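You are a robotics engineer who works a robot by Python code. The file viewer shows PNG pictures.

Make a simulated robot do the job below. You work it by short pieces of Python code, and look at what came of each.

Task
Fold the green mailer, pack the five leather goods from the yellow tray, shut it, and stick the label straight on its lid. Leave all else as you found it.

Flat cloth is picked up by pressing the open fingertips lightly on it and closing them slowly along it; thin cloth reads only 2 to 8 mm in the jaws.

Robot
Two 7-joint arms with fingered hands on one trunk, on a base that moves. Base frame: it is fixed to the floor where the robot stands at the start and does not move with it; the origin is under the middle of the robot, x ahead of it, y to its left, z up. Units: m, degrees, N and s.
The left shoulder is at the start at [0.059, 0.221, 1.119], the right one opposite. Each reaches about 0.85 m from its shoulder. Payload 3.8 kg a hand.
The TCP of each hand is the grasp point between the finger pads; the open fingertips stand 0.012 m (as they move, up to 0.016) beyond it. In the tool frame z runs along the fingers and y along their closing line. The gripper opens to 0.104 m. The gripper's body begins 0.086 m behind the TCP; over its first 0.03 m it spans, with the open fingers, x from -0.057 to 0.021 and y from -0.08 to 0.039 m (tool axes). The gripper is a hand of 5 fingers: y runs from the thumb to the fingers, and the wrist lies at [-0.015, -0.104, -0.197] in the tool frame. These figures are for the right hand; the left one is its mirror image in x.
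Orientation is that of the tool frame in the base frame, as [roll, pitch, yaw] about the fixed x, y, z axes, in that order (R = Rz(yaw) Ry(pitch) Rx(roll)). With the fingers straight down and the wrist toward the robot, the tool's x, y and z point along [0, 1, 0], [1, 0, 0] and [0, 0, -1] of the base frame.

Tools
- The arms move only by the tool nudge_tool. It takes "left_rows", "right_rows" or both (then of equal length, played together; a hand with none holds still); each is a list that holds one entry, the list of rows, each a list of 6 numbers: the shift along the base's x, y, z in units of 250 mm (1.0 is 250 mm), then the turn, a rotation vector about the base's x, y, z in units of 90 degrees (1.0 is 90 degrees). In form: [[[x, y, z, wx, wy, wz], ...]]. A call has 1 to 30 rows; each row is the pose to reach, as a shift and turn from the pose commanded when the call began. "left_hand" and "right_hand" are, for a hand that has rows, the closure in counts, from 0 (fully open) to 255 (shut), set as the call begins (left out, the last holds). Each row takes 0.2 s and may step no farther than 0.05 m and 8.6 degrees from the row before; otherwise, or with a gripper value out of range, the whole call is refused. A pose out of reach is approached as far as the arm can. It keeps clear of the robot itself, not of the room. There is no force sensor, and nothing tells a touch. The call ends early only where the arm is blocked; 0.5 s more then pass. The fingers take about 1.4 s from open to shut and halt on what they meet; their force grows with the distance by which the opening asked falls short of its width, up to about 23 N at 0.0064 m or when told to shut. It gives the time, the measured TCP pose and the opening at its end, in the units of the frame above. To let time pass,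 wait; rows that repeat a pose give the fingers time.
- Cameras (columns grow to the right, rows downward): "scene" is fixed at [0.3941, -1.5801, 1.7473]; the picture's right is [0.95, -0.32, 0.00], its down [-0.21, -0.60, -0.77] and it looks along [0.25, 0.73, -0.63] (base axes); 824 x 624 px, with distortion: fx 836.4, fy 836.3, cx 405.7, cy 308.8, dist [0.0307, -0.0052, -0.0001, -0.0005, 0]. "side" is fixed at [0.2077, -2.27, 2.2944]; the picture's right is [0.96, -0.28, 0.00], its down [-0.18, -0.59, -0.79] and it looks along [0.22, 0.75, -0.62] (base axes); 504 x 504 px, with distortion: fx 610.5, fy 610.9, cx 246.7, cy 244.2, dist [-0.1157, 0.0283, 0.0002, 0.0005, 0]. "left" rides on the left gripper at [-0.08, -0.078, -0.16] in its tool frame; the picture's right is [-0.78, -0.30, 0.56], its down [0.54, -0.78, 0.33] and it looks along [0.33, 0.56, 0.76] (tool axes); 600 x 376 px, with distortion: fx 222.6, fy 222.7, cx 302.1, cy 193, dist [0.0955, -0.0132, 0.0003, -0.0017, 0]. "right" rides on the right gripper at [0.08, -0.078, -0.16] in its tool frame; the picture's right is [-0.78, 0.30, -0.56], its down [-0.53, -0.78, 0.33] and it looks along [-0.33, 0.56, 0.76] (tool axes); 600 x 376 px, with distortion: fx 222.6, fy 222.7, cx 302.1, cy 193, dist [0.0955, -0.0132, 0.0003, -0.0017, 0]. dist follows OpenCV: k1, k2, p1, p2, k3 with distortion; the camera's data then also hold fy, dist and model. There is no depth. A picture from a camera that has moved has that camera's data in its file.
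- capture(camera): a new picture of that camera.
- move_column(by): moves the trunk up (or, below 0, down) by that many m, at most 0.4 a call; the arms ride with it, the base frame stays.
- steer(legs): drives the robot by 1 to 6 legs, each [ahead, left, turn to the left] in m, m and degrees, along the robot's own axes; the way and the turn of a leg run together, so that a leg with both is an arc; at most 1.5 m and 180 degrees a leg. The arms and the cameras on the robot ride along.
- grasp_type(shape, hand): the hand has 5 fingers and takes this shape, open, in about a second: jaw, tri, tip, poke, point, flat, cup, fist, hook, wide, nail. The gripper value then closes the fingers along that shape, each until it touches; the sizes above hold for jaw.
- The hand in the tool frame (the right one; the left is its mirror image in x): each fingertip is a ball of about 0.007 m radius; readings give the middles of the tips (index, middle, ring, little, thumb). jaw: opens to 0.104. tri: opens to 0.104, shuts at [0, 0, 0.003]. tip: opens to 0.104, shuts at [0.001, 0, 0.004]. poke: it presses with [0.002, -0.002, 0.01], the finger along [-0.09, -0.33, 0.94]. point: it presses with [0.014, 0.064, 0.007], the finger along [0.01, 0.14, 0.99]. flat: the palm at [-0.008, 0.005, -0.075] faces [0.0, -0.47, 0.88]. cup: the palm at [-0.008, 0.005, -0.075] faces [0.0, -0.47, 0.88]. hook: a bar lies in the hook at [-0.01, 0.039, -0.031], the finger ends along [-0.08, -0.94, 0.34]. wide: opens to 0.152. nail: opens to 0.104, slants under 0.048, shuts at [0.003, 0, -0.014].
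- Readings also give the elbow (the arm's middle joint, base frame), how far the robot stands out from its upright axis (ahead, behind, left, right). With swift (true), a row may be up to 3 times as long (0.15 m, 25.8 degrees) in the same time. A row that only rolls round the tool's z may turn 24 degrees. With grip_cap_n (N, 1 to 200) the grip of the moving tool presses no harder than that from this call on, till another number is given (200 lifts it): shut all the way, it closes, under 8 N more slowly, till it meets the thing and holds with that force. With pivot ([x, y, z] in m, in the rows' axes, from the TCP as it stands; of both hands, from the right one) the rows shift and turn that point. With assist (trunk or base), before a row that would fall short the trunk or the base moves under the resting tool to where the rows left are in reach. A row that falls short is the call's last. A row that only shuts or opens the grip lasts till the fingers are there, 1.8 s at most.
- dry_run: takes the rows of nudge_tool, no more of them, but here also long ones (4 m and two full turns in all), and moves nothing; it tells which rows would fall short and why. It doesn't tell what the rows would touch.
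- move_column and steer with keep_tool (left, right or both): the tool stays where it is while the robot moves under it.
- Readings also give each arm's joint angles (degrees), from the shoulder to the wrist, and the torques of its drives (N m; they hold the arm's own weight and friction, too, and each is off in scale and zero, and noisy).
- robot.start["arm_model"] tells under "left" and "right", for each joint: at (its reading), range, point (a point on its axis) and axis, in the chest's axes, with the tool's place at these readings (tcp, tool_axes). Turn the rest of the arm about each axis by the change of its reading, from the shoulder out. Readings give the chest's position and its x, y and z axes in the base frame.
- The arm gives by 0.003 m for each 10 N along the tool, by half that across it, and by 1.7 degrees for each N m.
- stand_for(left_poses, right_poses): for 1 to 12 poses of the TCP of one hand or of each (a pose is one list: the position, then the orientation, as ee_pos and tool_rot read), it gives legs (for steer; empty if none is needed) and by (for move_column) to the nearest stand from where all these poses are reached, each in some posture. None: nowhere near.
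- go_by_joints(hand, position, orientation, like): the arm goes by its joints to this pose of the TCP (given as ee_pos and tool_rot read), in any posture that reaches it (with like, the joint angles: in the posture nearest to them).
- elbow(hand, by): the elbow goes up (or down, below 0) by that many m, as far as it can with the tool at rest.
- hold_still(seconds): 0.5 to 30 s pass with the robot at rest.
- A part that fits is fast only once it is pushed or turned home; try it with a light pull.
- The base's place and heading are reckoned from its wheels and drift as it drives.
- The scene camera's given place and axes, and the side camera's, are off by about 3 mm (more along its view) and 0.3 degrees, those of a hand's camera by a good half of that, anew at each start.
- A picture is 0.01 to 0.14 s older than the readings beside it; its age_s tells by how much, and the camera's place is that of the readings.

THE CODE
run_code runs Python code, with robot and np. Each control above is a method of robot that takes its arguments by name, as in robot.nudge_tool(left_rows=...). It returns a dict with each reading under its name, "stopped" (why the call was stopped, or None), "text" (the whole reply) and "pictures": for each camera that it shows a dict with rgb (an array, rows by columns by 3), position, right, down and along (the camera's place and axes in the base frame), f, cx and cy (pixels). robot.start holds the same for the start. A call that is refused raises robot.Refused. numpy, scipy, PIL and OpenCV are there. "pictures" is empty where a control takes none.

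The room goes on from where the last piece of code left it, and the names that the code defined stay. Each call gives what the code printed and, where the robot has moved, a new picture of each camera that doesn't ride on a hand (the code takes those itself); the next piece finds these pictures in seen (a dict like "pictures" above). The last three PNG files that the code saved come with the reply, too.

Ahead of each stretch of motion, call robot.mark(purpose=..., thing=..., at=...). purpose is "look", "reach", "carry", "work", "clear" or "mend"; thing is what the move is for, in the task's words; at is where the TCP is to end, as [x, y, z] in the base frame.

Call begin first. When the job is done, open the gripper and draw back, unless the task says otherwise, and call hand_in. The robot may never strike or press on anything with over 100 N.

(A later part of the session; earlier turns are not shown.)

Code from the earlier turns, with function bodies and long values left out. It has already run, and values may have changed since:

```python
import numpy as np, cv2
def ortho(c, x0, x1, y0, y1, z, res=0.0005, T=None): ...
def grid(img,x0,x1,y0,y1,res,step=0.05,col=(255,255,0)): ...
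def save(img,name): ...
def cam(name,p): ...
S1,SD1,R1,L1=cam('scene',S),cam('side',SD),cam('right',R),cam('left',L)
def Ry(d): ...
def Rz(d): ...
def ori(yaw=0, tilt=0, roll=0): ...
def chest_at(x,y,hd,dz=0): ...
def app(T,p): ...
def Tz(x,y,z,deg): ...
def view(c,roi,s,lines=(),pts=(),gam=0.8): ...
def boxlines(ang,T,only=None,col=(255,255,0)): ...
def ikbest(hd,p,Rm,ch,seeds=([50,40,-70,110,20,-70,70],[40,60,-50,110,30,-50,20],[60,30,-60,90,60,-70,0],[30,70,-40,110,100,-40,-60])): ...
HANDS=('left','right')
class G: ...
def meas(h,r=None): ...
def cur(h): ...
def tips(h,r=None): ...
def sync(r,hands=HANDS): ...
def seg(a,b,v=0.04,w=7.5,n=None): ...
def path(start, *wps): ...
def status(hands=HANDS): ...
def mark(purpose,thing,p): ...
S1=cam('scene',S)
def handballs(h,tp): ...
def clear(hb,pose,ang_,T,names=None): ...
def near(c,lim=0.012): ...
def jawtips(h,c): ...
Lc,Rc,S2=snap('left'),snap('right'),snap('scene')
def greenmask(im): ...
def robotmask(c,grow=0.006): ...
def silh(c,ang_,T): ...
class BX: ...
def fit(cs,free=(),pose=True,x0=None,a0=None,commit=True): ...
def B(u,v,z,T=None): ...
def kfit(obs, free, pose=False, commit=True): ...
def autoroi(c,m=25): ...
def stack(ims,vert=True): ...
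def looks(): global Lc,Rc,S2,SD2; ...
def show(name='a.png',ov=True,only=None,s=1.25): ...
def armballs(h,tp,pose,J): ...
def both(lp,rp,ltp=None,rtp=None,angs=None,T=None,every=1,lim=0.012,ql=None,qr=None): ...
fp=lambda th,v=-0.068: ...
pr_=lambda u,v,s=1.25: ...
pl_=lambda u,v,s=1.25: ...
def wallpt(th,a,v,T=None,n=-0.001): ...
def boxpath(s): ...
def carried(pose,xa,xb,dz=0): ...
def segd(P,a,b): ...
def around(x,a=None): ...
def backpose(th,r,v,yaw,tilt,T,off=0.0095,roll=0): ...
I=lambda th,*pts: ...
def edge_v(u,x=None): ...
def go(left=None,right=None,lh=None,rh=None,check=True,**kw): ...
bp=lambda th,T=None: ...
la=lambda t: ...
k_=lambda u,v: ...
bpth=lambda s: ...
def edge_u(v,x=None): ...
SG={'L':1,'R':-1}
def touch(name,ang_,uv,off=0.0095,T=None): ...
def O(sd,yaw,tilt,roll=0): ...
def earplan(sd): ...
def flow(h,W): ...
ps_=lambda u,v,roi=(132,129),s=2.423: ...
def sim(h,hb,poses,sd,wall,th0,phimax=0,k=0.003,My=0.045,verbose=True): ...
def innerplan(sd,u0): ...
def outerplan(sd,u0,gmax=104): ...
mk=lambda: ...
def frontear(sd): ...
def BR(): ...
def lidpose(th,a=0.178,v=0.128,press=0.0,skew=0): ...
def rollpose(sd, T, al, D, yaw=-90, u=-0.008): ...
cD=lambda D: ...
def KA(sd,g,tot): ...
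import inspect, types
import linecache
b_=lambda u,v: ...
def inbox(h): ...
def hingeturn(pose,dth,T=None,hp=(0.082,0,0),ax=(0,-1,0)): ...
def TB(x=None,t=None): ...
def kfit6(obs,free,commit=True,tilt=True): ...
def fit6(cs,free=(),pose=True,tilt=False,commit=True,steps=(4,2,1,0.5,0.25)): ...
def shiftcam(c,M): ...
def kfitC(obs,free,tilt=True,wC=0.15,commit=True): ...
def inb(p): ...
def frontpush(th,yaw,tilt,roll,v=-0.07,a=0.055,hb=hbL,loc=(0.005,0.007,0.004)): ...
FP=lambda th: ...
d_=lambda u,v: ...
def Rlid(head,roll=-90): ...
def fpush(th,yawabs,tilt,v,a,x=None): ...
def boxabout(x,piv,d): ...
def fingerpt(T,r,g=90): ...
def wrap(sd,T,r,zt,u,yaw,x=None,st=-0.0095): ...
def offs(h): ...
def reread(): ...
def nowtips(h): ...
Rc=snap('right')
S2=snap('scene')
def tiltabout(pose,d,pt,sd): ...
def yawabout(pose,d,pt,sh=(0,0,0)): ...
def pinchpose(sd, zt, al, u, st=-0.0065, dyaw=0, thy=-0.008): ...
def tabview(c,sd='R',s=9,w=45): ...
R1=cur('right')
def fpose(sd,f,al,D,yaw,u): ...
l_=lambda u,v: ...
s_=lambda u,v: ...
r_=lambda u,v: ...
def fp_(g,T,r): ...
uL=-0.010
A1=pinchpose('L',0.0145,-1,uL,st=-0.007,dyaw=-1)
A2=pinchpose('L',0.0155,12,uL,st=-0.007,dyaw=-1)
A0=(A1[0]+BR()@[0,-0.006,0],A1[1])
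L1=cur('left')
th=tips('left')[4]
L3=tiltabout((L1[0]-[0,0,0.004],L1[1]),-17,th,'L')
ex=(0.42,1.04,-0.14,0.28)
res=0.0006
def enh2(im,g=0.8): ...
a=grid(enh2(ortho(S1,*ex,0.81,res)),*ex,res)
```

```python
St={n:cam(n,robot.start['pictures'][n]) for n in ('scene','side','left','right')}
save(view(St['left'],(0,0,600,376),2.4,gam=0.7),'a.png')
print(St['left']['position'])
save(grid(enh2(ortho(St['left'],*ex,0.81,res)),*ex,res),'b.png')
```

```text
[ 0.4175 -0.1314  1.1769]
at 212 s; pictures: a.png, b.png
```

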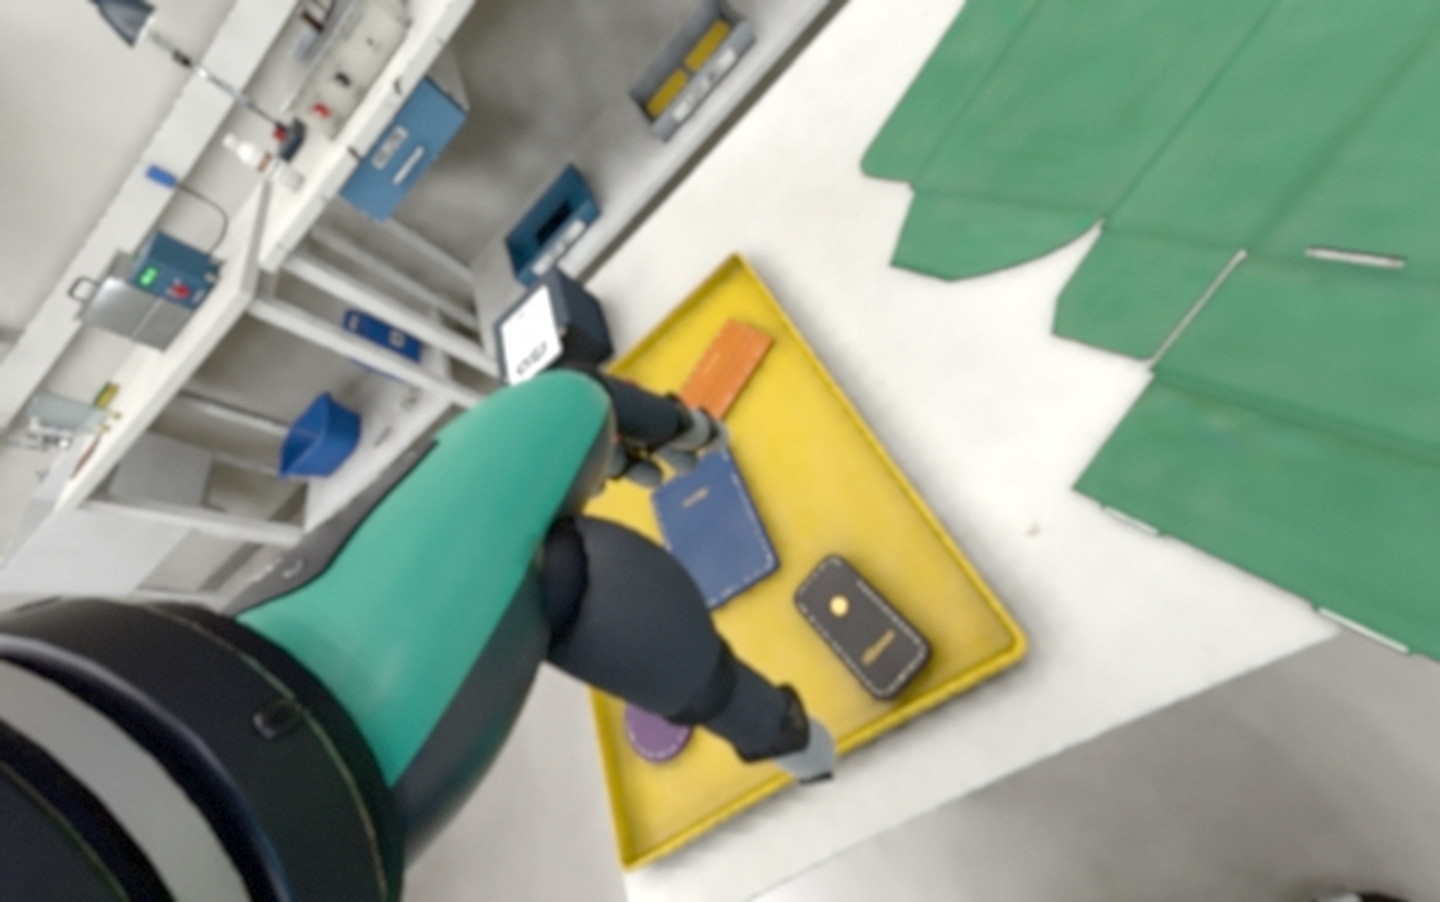

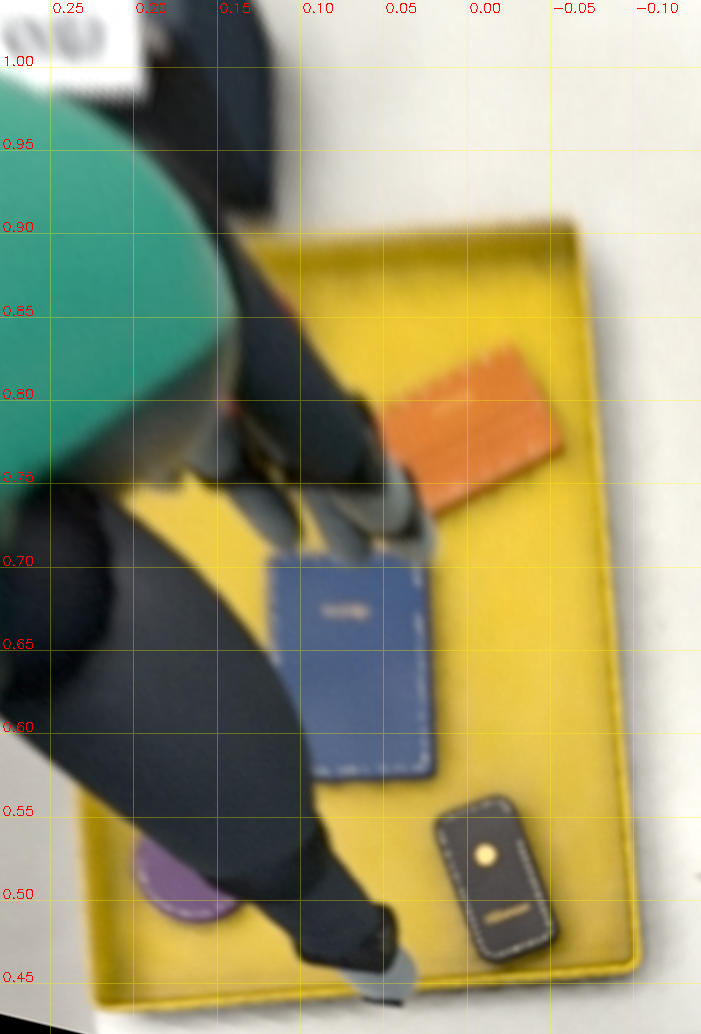

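```python
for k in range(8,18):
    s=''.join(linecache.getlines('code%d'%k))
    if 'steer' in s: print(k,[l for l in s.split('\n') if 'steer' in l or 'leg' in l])
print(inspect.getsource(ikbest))
def picks(bx):
    T=Tz(bx[0],bx[1],0.802,bx[2])
    return {'blue':(np.array([0.630,0.070,0.812]),ori(-88.5,0)),'orange':(np.array([0.78,0.0,0.812]),ori(27,0)),'red':(np.array([0.82,0.147,0.812]),Ry(-18)@ori(-90,0)),'red+':(np.array([0.82,0.147,0.812]),ori(-90,0)),'purple':(np.array([0.522,0.162,0.812]),ori(0,0)),'black':(np.array([0.513,-0.018,0.812]),ori(-73,0)),
    'in-90':(app(T,[-0.015,-0.03,0.012]),ori(bx[2]-90,0)),'in0':(app(T,[0,-0.03,0.02]),ori(bx[2],0)),'over-90':(app(T,[-0.015,0.1,0.11]),ori(bx[2]-90,0)),'over0':(app(T,[0,0.1,0.11]),ori(bx[2],0)),'label':(np.array([0.90,0.17,0.875]),ori(0,55))}
for X,Y,H,dz in ((0.157,-0.198,-6,0.10),(0.157,-0.198,-6,0.03),(0.18,-0.19,-8,0.05)):
    ch=chest_at(X,Y,H,dz); c=np.array([X,Y])+Rz(H)[:2,:2]@[0.412,-0.064]; print('stand',X,Y,H,dz,'box',np.round(c,3))
    for n,P in picks((c[0],c[1],H-6)).items():
        q,e,er,J,mg=ikbest('left',*P,ch); print('  ',n,np.round(q).astype(int),round(e,3),round(mg),np.round(J[5],2))
```

```text
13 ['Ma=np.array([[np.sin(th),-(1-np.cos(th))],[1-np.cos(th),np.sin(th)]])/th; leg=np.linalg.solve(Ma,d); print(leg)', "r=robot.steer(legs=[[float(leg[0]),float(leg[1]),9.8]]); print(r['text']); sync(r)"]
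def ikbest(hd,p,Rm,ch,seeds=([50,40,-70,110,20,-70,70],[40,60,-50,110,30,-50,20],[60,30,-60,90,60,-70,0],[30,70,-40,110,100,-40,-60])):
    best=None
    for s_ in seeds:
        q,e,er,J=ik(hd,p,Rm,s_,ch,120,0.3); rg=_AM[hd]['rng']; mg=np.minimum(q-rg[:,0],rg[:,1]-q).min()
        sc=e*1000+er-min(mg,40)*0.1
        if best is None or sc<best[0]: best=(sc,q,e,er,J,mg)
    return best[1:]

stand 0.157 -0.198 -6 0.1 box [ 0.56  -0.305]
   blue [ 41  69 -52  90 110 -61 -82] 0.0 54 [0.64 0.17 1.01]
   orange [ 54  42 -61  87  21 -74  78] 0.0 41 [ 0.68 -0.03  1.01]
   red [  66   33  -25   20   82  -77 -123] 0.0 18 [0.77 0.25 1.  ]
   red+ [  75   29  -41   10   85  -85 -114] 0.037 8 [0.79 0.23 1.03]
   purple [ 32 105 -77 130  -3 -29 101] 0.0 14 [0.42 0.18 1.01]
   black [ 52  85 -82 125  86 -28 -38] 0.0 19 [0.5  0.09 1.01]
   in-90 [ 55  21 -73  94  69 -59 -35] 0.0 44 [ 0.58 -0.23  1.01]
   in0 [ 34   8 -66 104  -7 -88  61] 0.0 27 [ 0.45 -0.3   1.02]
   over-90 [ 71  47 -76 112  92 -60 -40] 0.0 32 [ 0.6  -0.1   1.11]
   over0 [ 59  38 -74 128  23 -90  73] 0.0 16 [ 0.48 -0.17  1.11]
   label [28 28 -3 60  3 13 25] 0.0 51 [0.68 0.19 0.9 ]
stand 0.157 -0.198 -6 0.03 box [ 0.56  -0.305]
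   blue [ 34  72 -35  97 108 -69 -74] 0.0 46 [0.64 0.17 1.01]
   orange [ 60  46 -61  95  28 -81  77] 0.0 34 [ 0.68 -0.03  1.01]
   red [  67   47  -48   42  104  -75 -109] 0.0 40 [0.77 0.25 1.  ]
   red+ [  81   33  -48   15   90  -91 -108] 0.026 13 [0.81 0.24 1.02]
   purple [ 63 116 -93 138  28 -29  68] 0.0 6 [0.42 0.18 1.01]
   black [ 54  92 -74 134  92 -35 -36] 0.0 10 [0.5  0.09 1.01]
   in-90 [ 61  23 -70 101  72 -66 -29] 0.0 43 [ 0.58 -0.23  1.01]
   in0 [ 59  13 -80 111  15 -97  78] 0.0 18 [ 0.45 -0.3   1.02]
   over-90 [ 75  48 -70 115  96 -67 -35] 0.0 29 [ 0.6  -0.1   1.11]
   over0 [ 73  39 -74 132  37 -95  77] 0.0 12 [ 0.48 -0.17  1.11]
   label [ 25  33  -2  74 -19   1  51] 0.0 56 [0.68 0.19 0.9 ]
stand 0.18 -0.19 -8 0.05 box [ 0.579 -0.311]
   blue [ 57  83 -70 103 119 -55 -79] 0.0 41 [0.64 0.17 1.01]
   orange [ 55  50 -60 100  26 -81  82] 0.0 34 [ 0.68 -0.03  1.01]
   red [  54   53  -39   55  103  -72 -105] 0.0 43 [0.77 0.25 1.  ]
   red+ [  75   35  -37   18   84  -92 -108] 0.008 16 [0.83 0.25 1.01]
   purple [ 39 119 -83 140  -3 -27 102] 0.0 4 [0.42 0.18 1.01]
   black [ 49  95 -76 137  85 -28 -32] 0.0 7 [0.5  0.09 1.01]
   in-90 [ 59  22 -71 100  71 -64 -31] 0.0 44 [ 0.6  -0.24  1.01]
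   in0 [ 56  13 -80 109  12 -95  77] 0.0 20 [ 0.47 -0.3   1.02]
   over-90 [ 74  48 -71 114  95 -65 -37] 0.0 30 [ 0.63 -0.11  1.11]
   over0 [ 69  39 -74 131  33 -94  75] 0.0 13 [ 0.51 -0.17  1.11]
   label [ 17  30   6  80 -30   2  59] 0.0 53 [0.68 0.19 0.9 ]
at 212 s; pictures: none, as the robot has not moved
```

```python
def legto(X,Y,H):
    x,y,h=G.r['robot x, y, heading']; p=app(G.C,[x,y,0]); h=h+np.degrees(np.arctan2(G.C[1,0],G.C[0,0])); d=Rz(-h)[:2,:2]@(np.array([X,Y])-p[:2]); th=np.radians(H-h)
    if abs(th)>1e-4: d=np.linalg.solve(np.array([[np.sin(th),-(1-np.cos(th))],[1-np.cos(th),np.sin(th)]])/th,d)
    return [float(d[0]),float(d[1]),float(H-h)],Tz(X,Y,0,H)@np.linalg.inv(Tz(p[0],p[1],0,h))
leg,M=legto(0.165,-0.195,-6); print(leg,app(M,B(0,0,0)))
Lm,Rm_=meas('left'),meas('right')
Lu=(Lm[0]+[0.0008,0.0008,0.011],cur('left')[1]); Ru=(Rm_[0]+[0,-0.002,0.011],cur('right')[1])
mark('carry','green mailer (to the tray, for packing)',app(M,Lm[0]))
go(left=seg(cur('left'),Lu,n=2),right=seg(cur('right'),Ru,n=2))
c_old={h:G.cmd[h] for h in HANDS}; b0=G.r['robot x, y, heading']
r=robot.steer(legs=[leg]); print(r['stopped'],r['robot x, y, heading']); b1=r['robot x, y, heading']; sync(r); status()
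Mr=Tz(b1[0],b1[1],0,b1[2])@np.linalg.inv(Tz(b0[0],b0[1],0,b0[2])); Mt=G.C@Mr@np.linalg.inv(G.C)
c=app(Mt,B(0,0,0)); BX.x=np.array([c[0],c[1],BX.x[2]+b1[2]-b0[2]]); BX.t=np.array([0.010,0,0]); print(BX.x)
looks(); show(only=['base','front','back','outL','outR','lid'])
```

```text
[0.08445475060447728, 0.32291427230995845, -15.526776333672489] [ 0.5664 -0.3165  0.802 ]
  left t 213.2 p [ 0.493  -0.4038  0.8299] off mm [0.5 0.4 0.1] deg 0.6 gap 0.0133 q [ 38  29 -49  94  70 -78 -55]
  right t 213.2 p [ 0.5279 -0.6515  0.8256] off mm [-1.1  1.9 -1.4] deg 0.8 gap 0.0085 q [ 23  43 -28  99  74 -81 -61]
None [0.1734, -0.1971, -6.0]
  left t 215.8 p [ 0.5888 -0.179   0.8291] off mm [0. 0. 0.] deg 0.0 gap 0.0098 q [ 38  29 -49  94  70 -78 -54]
  right t 215.8 p [ 0.5605 -0.4279  0.8266] off mm [0. 0. 0.] deg 0.0 gap 0.0085 q [ 23  43 -28  99  74 -81 -61]
[  0.5707  -0.3044 -12.1   ]
scene roi (188, 57, 344, 332) scale 3.200
at 216 s; pictures: scene, side, a.png
```

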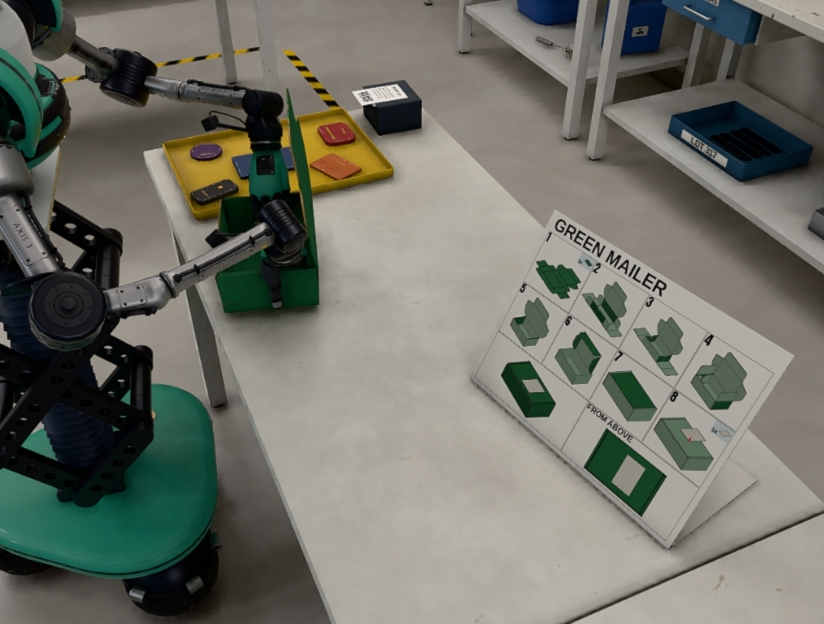

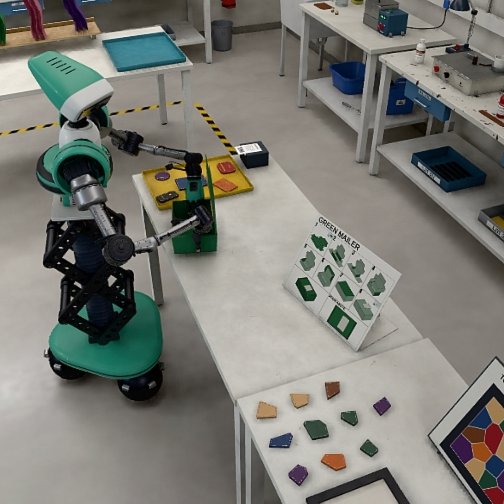

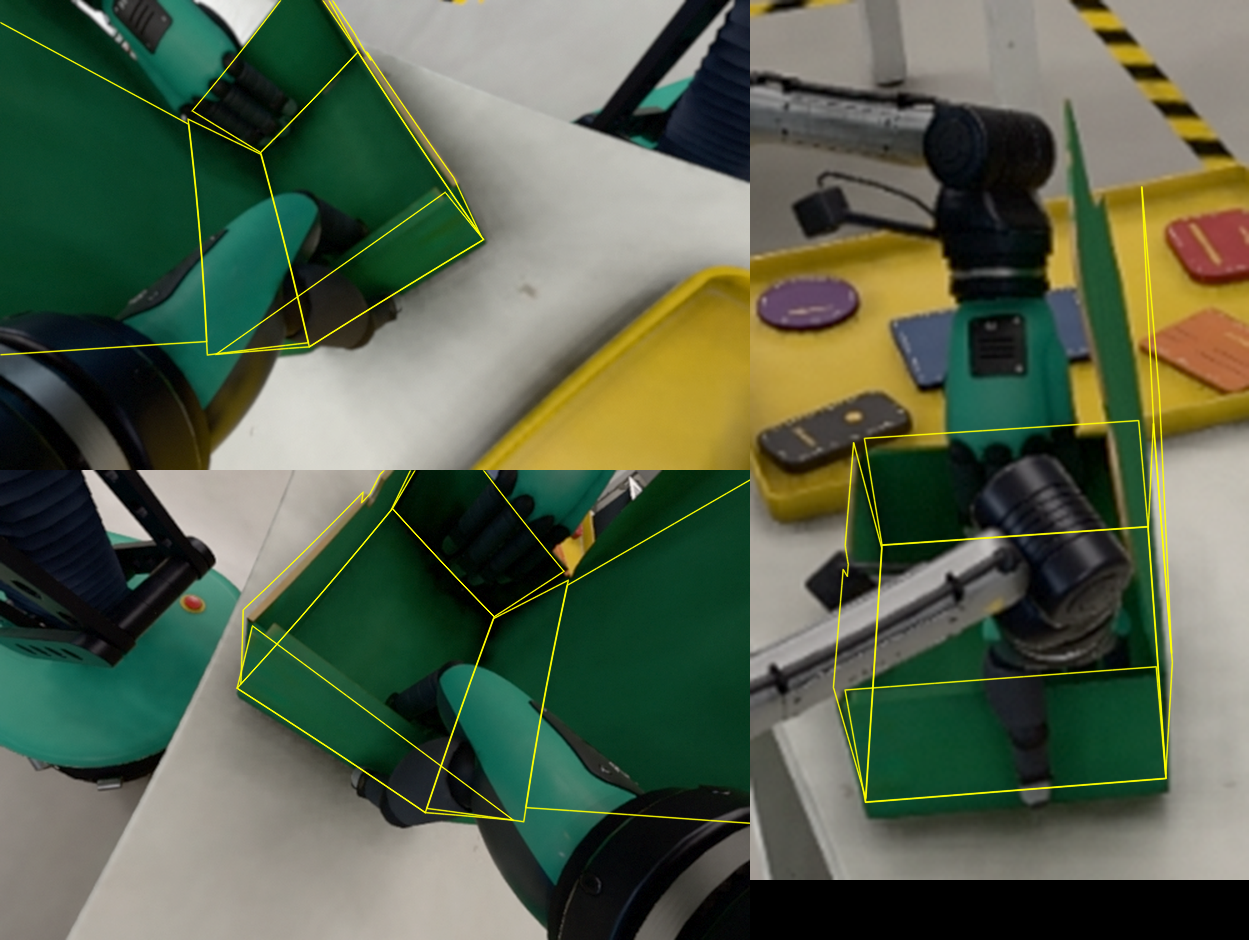

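```python
import inspect
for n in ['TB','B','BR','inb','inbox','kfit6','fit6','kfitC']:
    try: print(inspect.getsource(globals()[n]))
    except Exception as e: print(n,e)
looks(); show(); save(S2['rgb'],'b.png'); print(BX.x,BX.t,BX.a); print(G.C); print(G.r.keys())
```

```text
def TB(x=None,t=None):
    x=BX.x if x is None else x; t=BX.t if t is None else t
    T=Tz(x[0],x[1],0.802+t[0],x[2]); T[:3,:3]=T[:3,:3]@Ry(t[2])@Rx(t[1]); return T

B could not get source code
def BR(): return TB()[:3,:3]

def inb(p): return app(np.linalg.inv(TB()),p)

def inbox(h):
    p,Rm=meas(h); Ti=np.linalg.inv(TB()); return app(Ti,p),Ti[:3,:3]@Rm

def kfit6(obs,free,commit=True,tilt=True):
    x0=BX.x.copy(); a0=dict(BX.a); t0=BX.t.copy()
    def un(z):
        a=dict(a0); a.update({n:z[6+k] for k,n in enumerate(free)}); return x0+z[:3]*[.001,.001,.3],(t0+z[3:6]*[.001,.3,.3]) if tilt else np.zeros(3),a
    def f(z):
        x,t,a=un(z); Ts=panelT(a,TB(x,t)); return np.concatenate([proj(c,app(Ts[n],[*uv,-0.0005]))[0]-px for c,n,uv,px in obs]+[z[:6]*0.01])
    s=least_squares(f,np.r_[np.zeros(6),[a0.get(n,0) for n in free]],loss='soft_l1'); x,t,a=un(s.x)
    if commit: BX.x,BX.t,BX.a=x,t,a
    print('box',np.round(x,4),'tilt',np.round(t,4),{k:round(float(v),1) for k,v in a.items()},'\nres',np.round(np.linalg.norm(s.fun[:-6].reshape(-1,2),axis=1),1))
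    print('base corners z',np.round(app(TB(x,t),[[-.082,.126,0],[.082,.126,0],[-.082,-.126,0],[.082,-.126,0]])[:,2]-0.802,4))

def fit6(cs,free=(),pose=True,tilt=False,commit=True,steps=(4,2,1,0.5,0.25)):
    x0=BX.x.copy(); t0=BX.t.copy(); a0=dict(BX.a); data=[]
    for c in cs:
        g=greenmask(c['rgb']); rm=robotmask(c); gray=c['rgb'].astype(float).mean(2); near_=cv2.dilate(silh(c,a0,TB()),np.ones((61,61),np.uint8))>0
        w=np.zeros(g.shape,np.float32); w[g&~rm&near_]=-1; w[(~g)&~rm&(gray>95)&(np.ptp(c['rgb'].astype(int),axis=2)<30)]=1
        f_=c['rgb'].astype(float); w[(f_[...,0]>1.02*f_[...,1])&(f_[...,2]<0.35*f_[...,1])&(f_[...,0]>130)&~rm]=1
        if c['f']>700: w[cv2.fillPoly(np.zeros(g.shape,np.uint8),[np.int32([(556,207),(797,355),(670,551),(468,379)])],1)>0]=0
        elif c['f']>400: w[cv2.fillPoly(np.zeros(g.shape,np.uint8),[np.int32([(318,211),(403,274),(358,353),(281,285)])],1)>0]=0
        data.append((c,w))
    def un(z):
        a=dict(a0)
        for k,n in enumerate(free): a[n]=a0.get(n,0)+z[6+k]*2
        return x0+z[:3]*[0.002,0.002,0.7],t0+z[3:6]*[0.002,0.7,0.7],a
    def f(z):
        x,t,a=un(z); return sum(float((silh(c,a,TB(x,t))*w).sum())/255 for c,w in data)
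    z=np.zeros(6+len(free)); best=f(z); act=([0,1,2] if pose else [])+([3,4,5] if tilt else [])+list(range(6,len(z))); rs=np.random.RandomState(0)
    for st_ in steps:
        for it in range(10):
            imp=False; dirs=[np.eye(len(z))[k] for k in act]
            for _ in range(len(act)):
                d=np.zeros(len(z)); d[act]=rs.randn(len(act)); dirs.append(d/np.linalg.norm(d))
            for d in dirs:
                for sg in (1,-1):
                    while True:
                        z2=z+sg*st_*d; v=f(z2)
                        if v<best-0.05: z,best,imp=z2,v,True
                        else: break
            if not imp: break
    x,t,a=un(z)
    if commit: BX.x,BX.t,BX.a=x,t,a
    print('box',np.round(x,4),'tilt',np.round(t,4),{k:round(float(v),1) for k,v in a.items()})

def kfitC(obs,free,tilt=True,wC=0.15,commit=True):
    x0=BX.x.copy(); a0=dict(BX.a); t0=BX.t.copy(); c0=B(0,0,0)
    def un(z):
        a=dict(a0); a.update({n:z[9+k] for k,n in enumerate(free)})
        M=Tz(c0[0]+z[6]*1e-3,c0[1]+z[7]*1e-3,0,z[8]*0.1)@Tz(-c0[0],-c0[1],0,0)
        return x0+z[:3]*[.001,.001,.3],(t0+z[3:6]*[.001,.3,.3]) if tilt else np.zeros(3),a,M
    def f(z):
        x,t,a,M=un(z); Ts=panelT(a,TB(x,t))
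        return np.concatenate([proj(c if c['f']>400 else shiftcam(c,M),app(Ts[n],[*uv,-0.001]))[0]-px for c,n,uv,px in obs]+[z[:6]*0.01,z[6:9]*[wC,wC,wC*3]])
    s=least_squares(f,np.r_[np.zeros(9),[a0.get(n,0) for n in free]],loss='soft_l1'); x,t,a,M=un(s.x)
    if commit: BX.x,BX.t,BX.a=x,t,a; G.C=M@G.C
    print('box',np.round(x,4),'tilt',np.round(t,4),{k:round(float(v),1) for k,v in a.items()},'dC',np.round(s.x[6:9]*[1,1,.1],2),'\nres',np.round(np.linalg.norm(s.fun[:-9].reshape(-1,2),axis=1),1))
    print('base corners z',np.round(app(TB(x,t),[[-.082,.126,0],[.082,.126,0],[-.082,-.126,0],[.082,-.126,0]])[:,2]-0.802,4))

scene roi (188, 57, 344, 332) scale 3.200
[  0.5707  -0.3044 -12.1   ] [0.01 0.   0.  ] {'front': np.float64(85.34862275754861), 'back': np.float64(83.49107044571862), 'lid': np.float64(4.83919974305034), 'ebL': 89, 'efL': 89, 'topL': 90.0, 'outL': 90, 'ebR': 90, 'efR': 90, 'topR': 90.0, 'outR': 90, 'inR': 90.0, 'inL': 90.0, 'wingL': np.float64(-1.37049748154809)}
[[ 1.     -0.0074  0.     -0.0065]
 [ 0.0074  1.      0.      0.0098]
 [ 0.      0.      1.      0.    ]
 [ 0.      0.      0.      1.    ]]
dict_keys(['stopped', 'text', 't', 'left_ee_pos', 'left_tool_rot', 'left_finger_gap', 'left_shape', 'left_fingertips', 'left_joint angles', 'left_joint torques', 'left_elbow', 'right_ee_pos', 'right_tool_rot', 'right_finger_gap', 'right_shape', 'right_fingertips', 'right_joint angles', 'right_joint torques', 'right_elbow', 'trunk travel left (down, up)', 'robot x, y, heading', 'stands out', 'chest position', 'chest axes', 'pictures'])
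at 216 s; pictures: a.png, b.png
```

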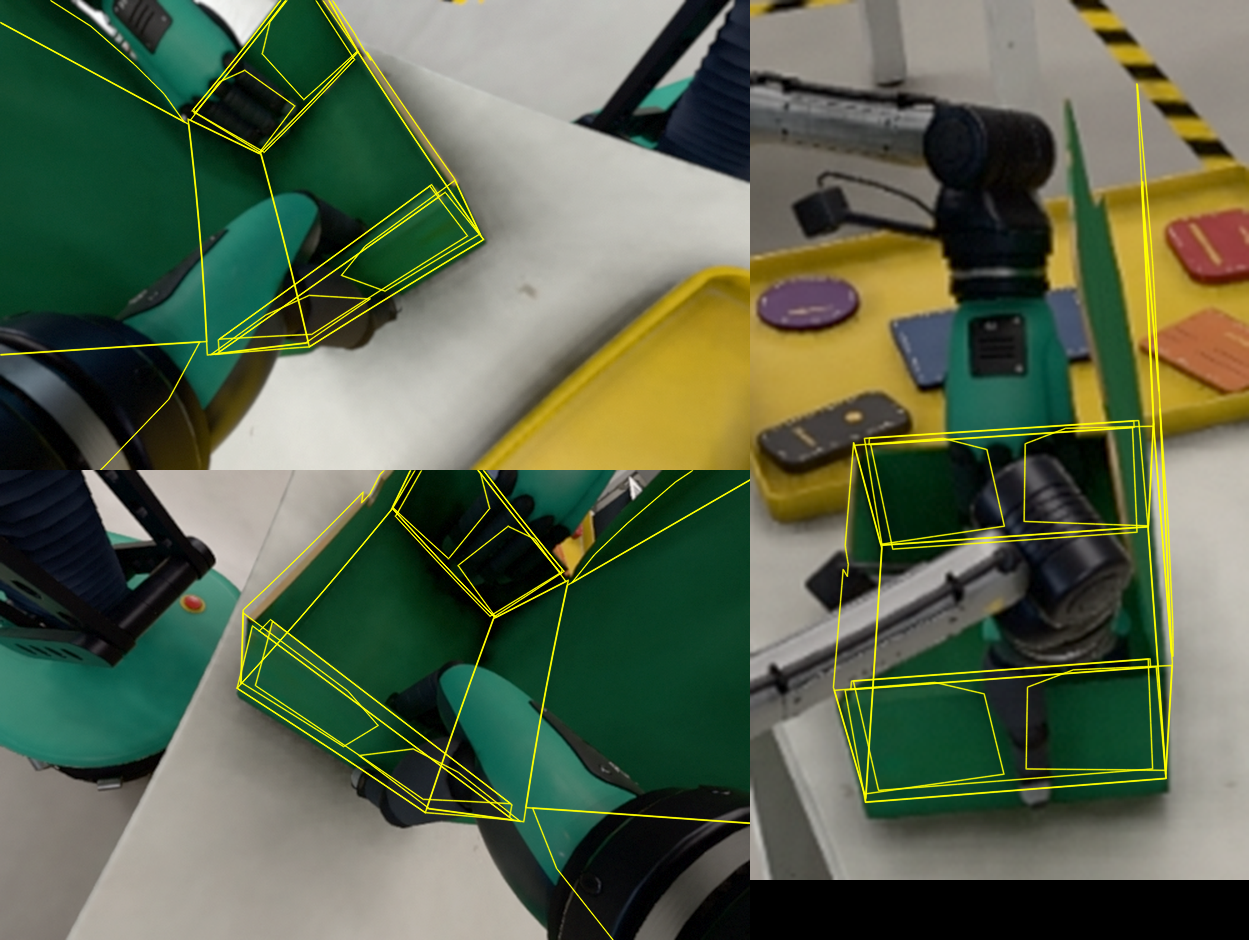

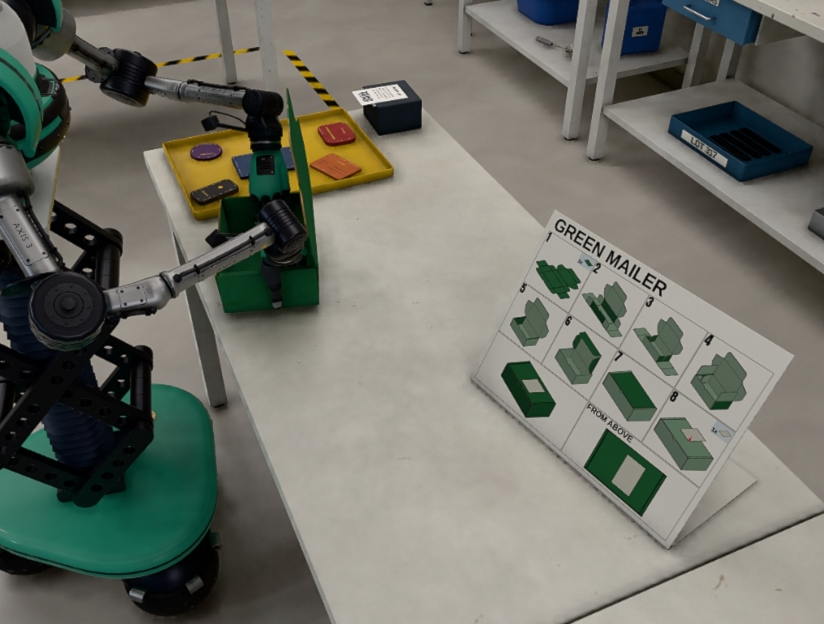

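```python
pl,Rl=cur('left'); pr,Rr=cur('right')
dz=np.array([0,0,-0.0105])
mark('carry','green mailer',pl+dz)
go(left=path((pl,Rl),(pl+dz,Rl,0.004)),right=path((pr,Rr),(pr+dz,Rr,0.004)))
BX.t=np.zeros(3)
mark('clear','green mailer',pl+dz)
go(left=[cur('left')]*3,right=[cur('right')]*3,lh=165,rh=165)
looks(); show(ov=False)
print(G.r['left_fingertips'],G.r['right_fingertips'])
```

```text
left t 216.6 p [ 0.5864 -0.179   0.8217] off mm [-2.4  0.1  3.1] deg 0.1 gap 0.0096 q [ 37  29 -49  93  69 -78 -55]
  right t 216.6 p [ 0.5588 -0.4281  0.8144] off mm [-1.7 -0.2 -1.7] deg 0.2 gap 0.0085 q [ 22  43 -29  98  74 -80 -62]
  left t 218.7 p [ 0.587  -0.1791  0.8197] off mm [-1.8 -0.   1.1] deg 0.4 gap 0.0369 q [ 37  29 -49  93  69 -77 -55]
  right t 218.7 p [ 0.5589 -0.4269  0.8185] off mm [-1.6  1.   2.4] deg 0.4 gap 0.0361 q [ 22  43 -29  98  74 -80 -62]
scene roi (189, 63, 345, 336) scale 3.200
[[-0.0054, 0.0248, 0.0047], [0.0113, 0.0264, 0.0042], [0.0278, 0.0259, -0.0001], [0.0422, 0.028, -0.0118], [-0.0003, -0.0254, 0.0037]] [[0.0066, 0.0282, 0.0051], [-0.0105, 0.026, 0.0046], [-0.0262, 0.0258, 0.0008], [-0.0427, 0.0272, -0.0126], [0.0, -0.0263, 0.003]]
at 219 s; pictures: scene, side, a.png
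```

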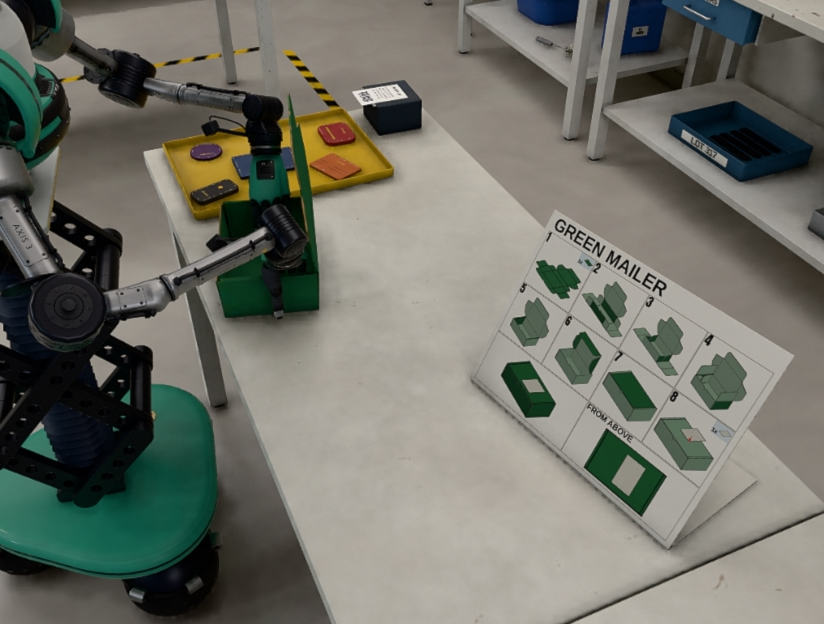

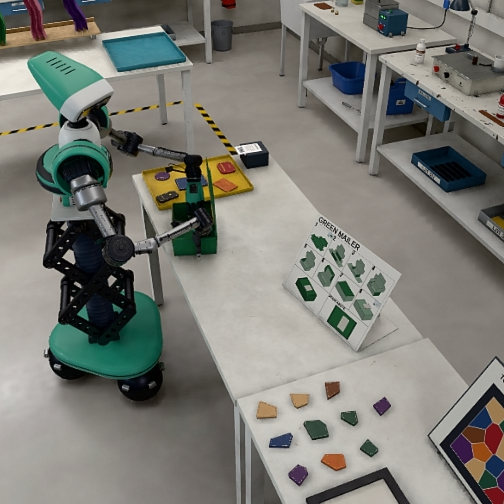

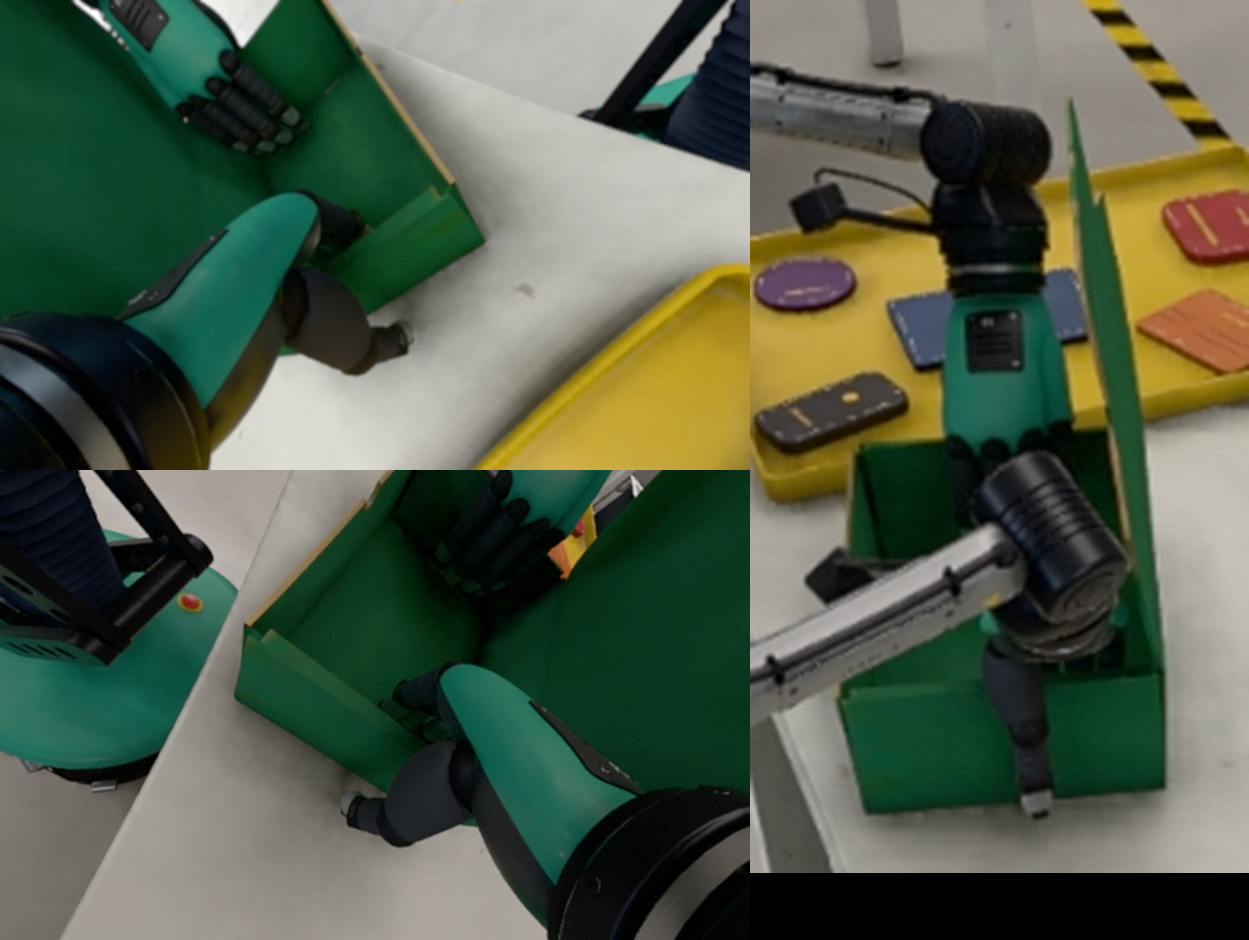

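```python
def ln_in(sd):
    v=SG[sd]*0.1175
    return [(np.array([B(-.078,v,0),B(.078,v,0)]),(255,255,0)),(np.array([B(-.079,v,0.079),B(.079,v,0.079)]),(255,255,0))]
a=view(Lc,(130,0,330,170),3.6,ln_in('R'),gam=0.45); b=view(Rc,(280,0,480,170),3.6,ln_in('L'),gam=0.4)
a2=view(Lc,(130,0,330,170),3.6,gam=0.45); b2=view(Rc,(280,0,480,170),3.6,gam=0.4)
save(stack([stack([a,b],False),stack([a2,b2],False)]),'a.png')
save(view(S2,(205,185,335,325),7,gam=0.5),'b.png')
```

```text
at 219 s; pictures: a.png, b.png
```

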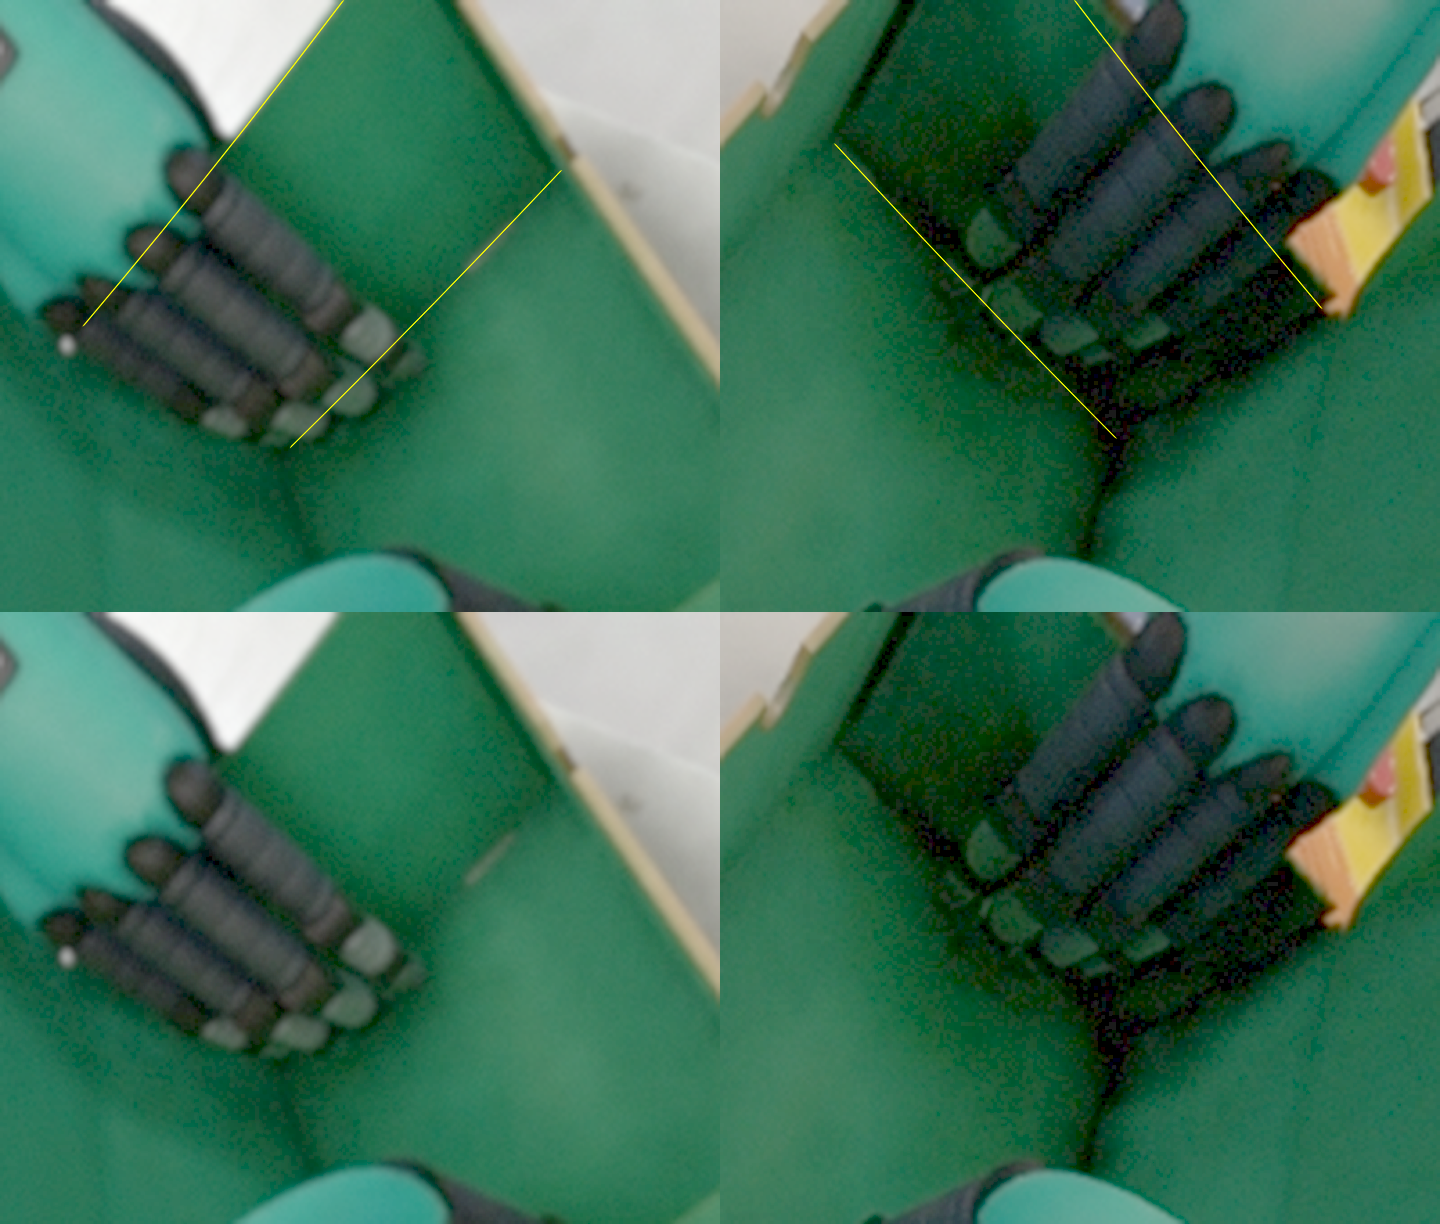

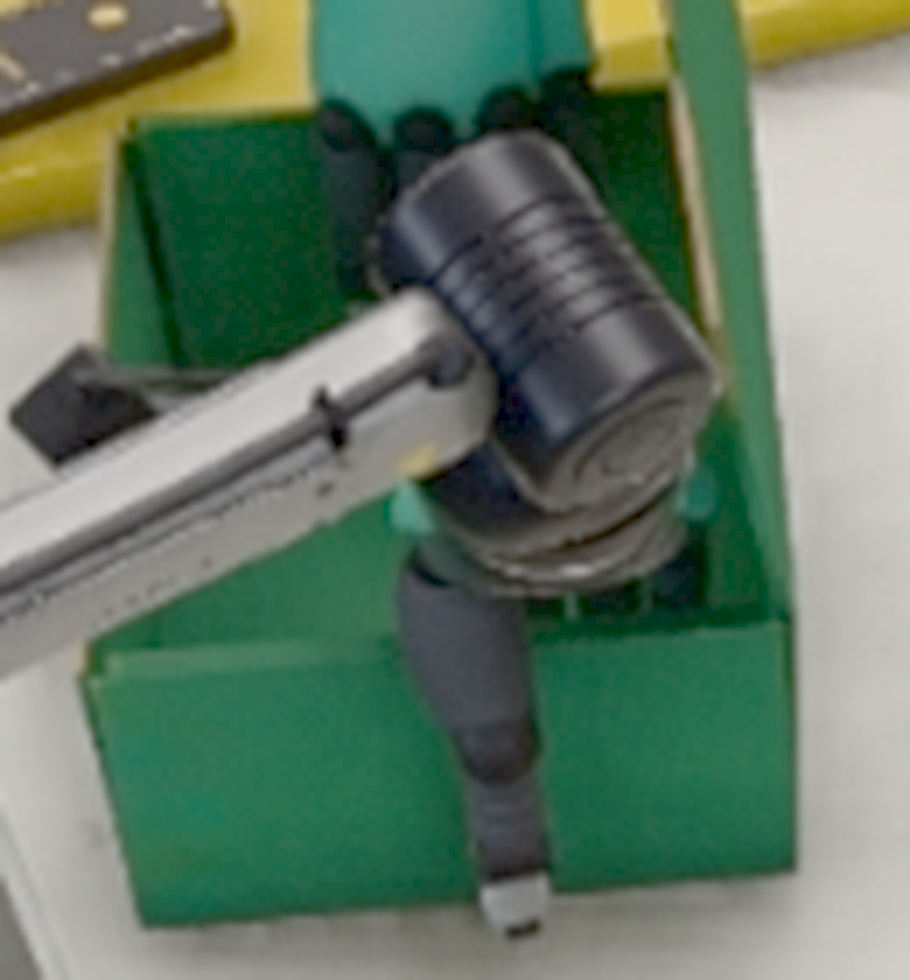

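```python
BX.a.update(back=89,lid=6)
ln=boxlines(BX.a,TB(),['front','back','lid','tuck','wingL','wingR','outL','outR','topL','topR'])
save(view(Lc,(200,60,440,300),4.5,ln,gam=0.6),'a.png'); save(view(Rc,(160,60,400,300),4.5,ln,gam=0.6),'b.png')
save(stack([view(S2,(200,80,340,330),4.4,ln,gam=0.6),view(S2,(200,80,340,330),4.4,gam=0.6)],False),'c.png')
```

```text
at 219 s; pictures: a.png, b.png, c.png
```

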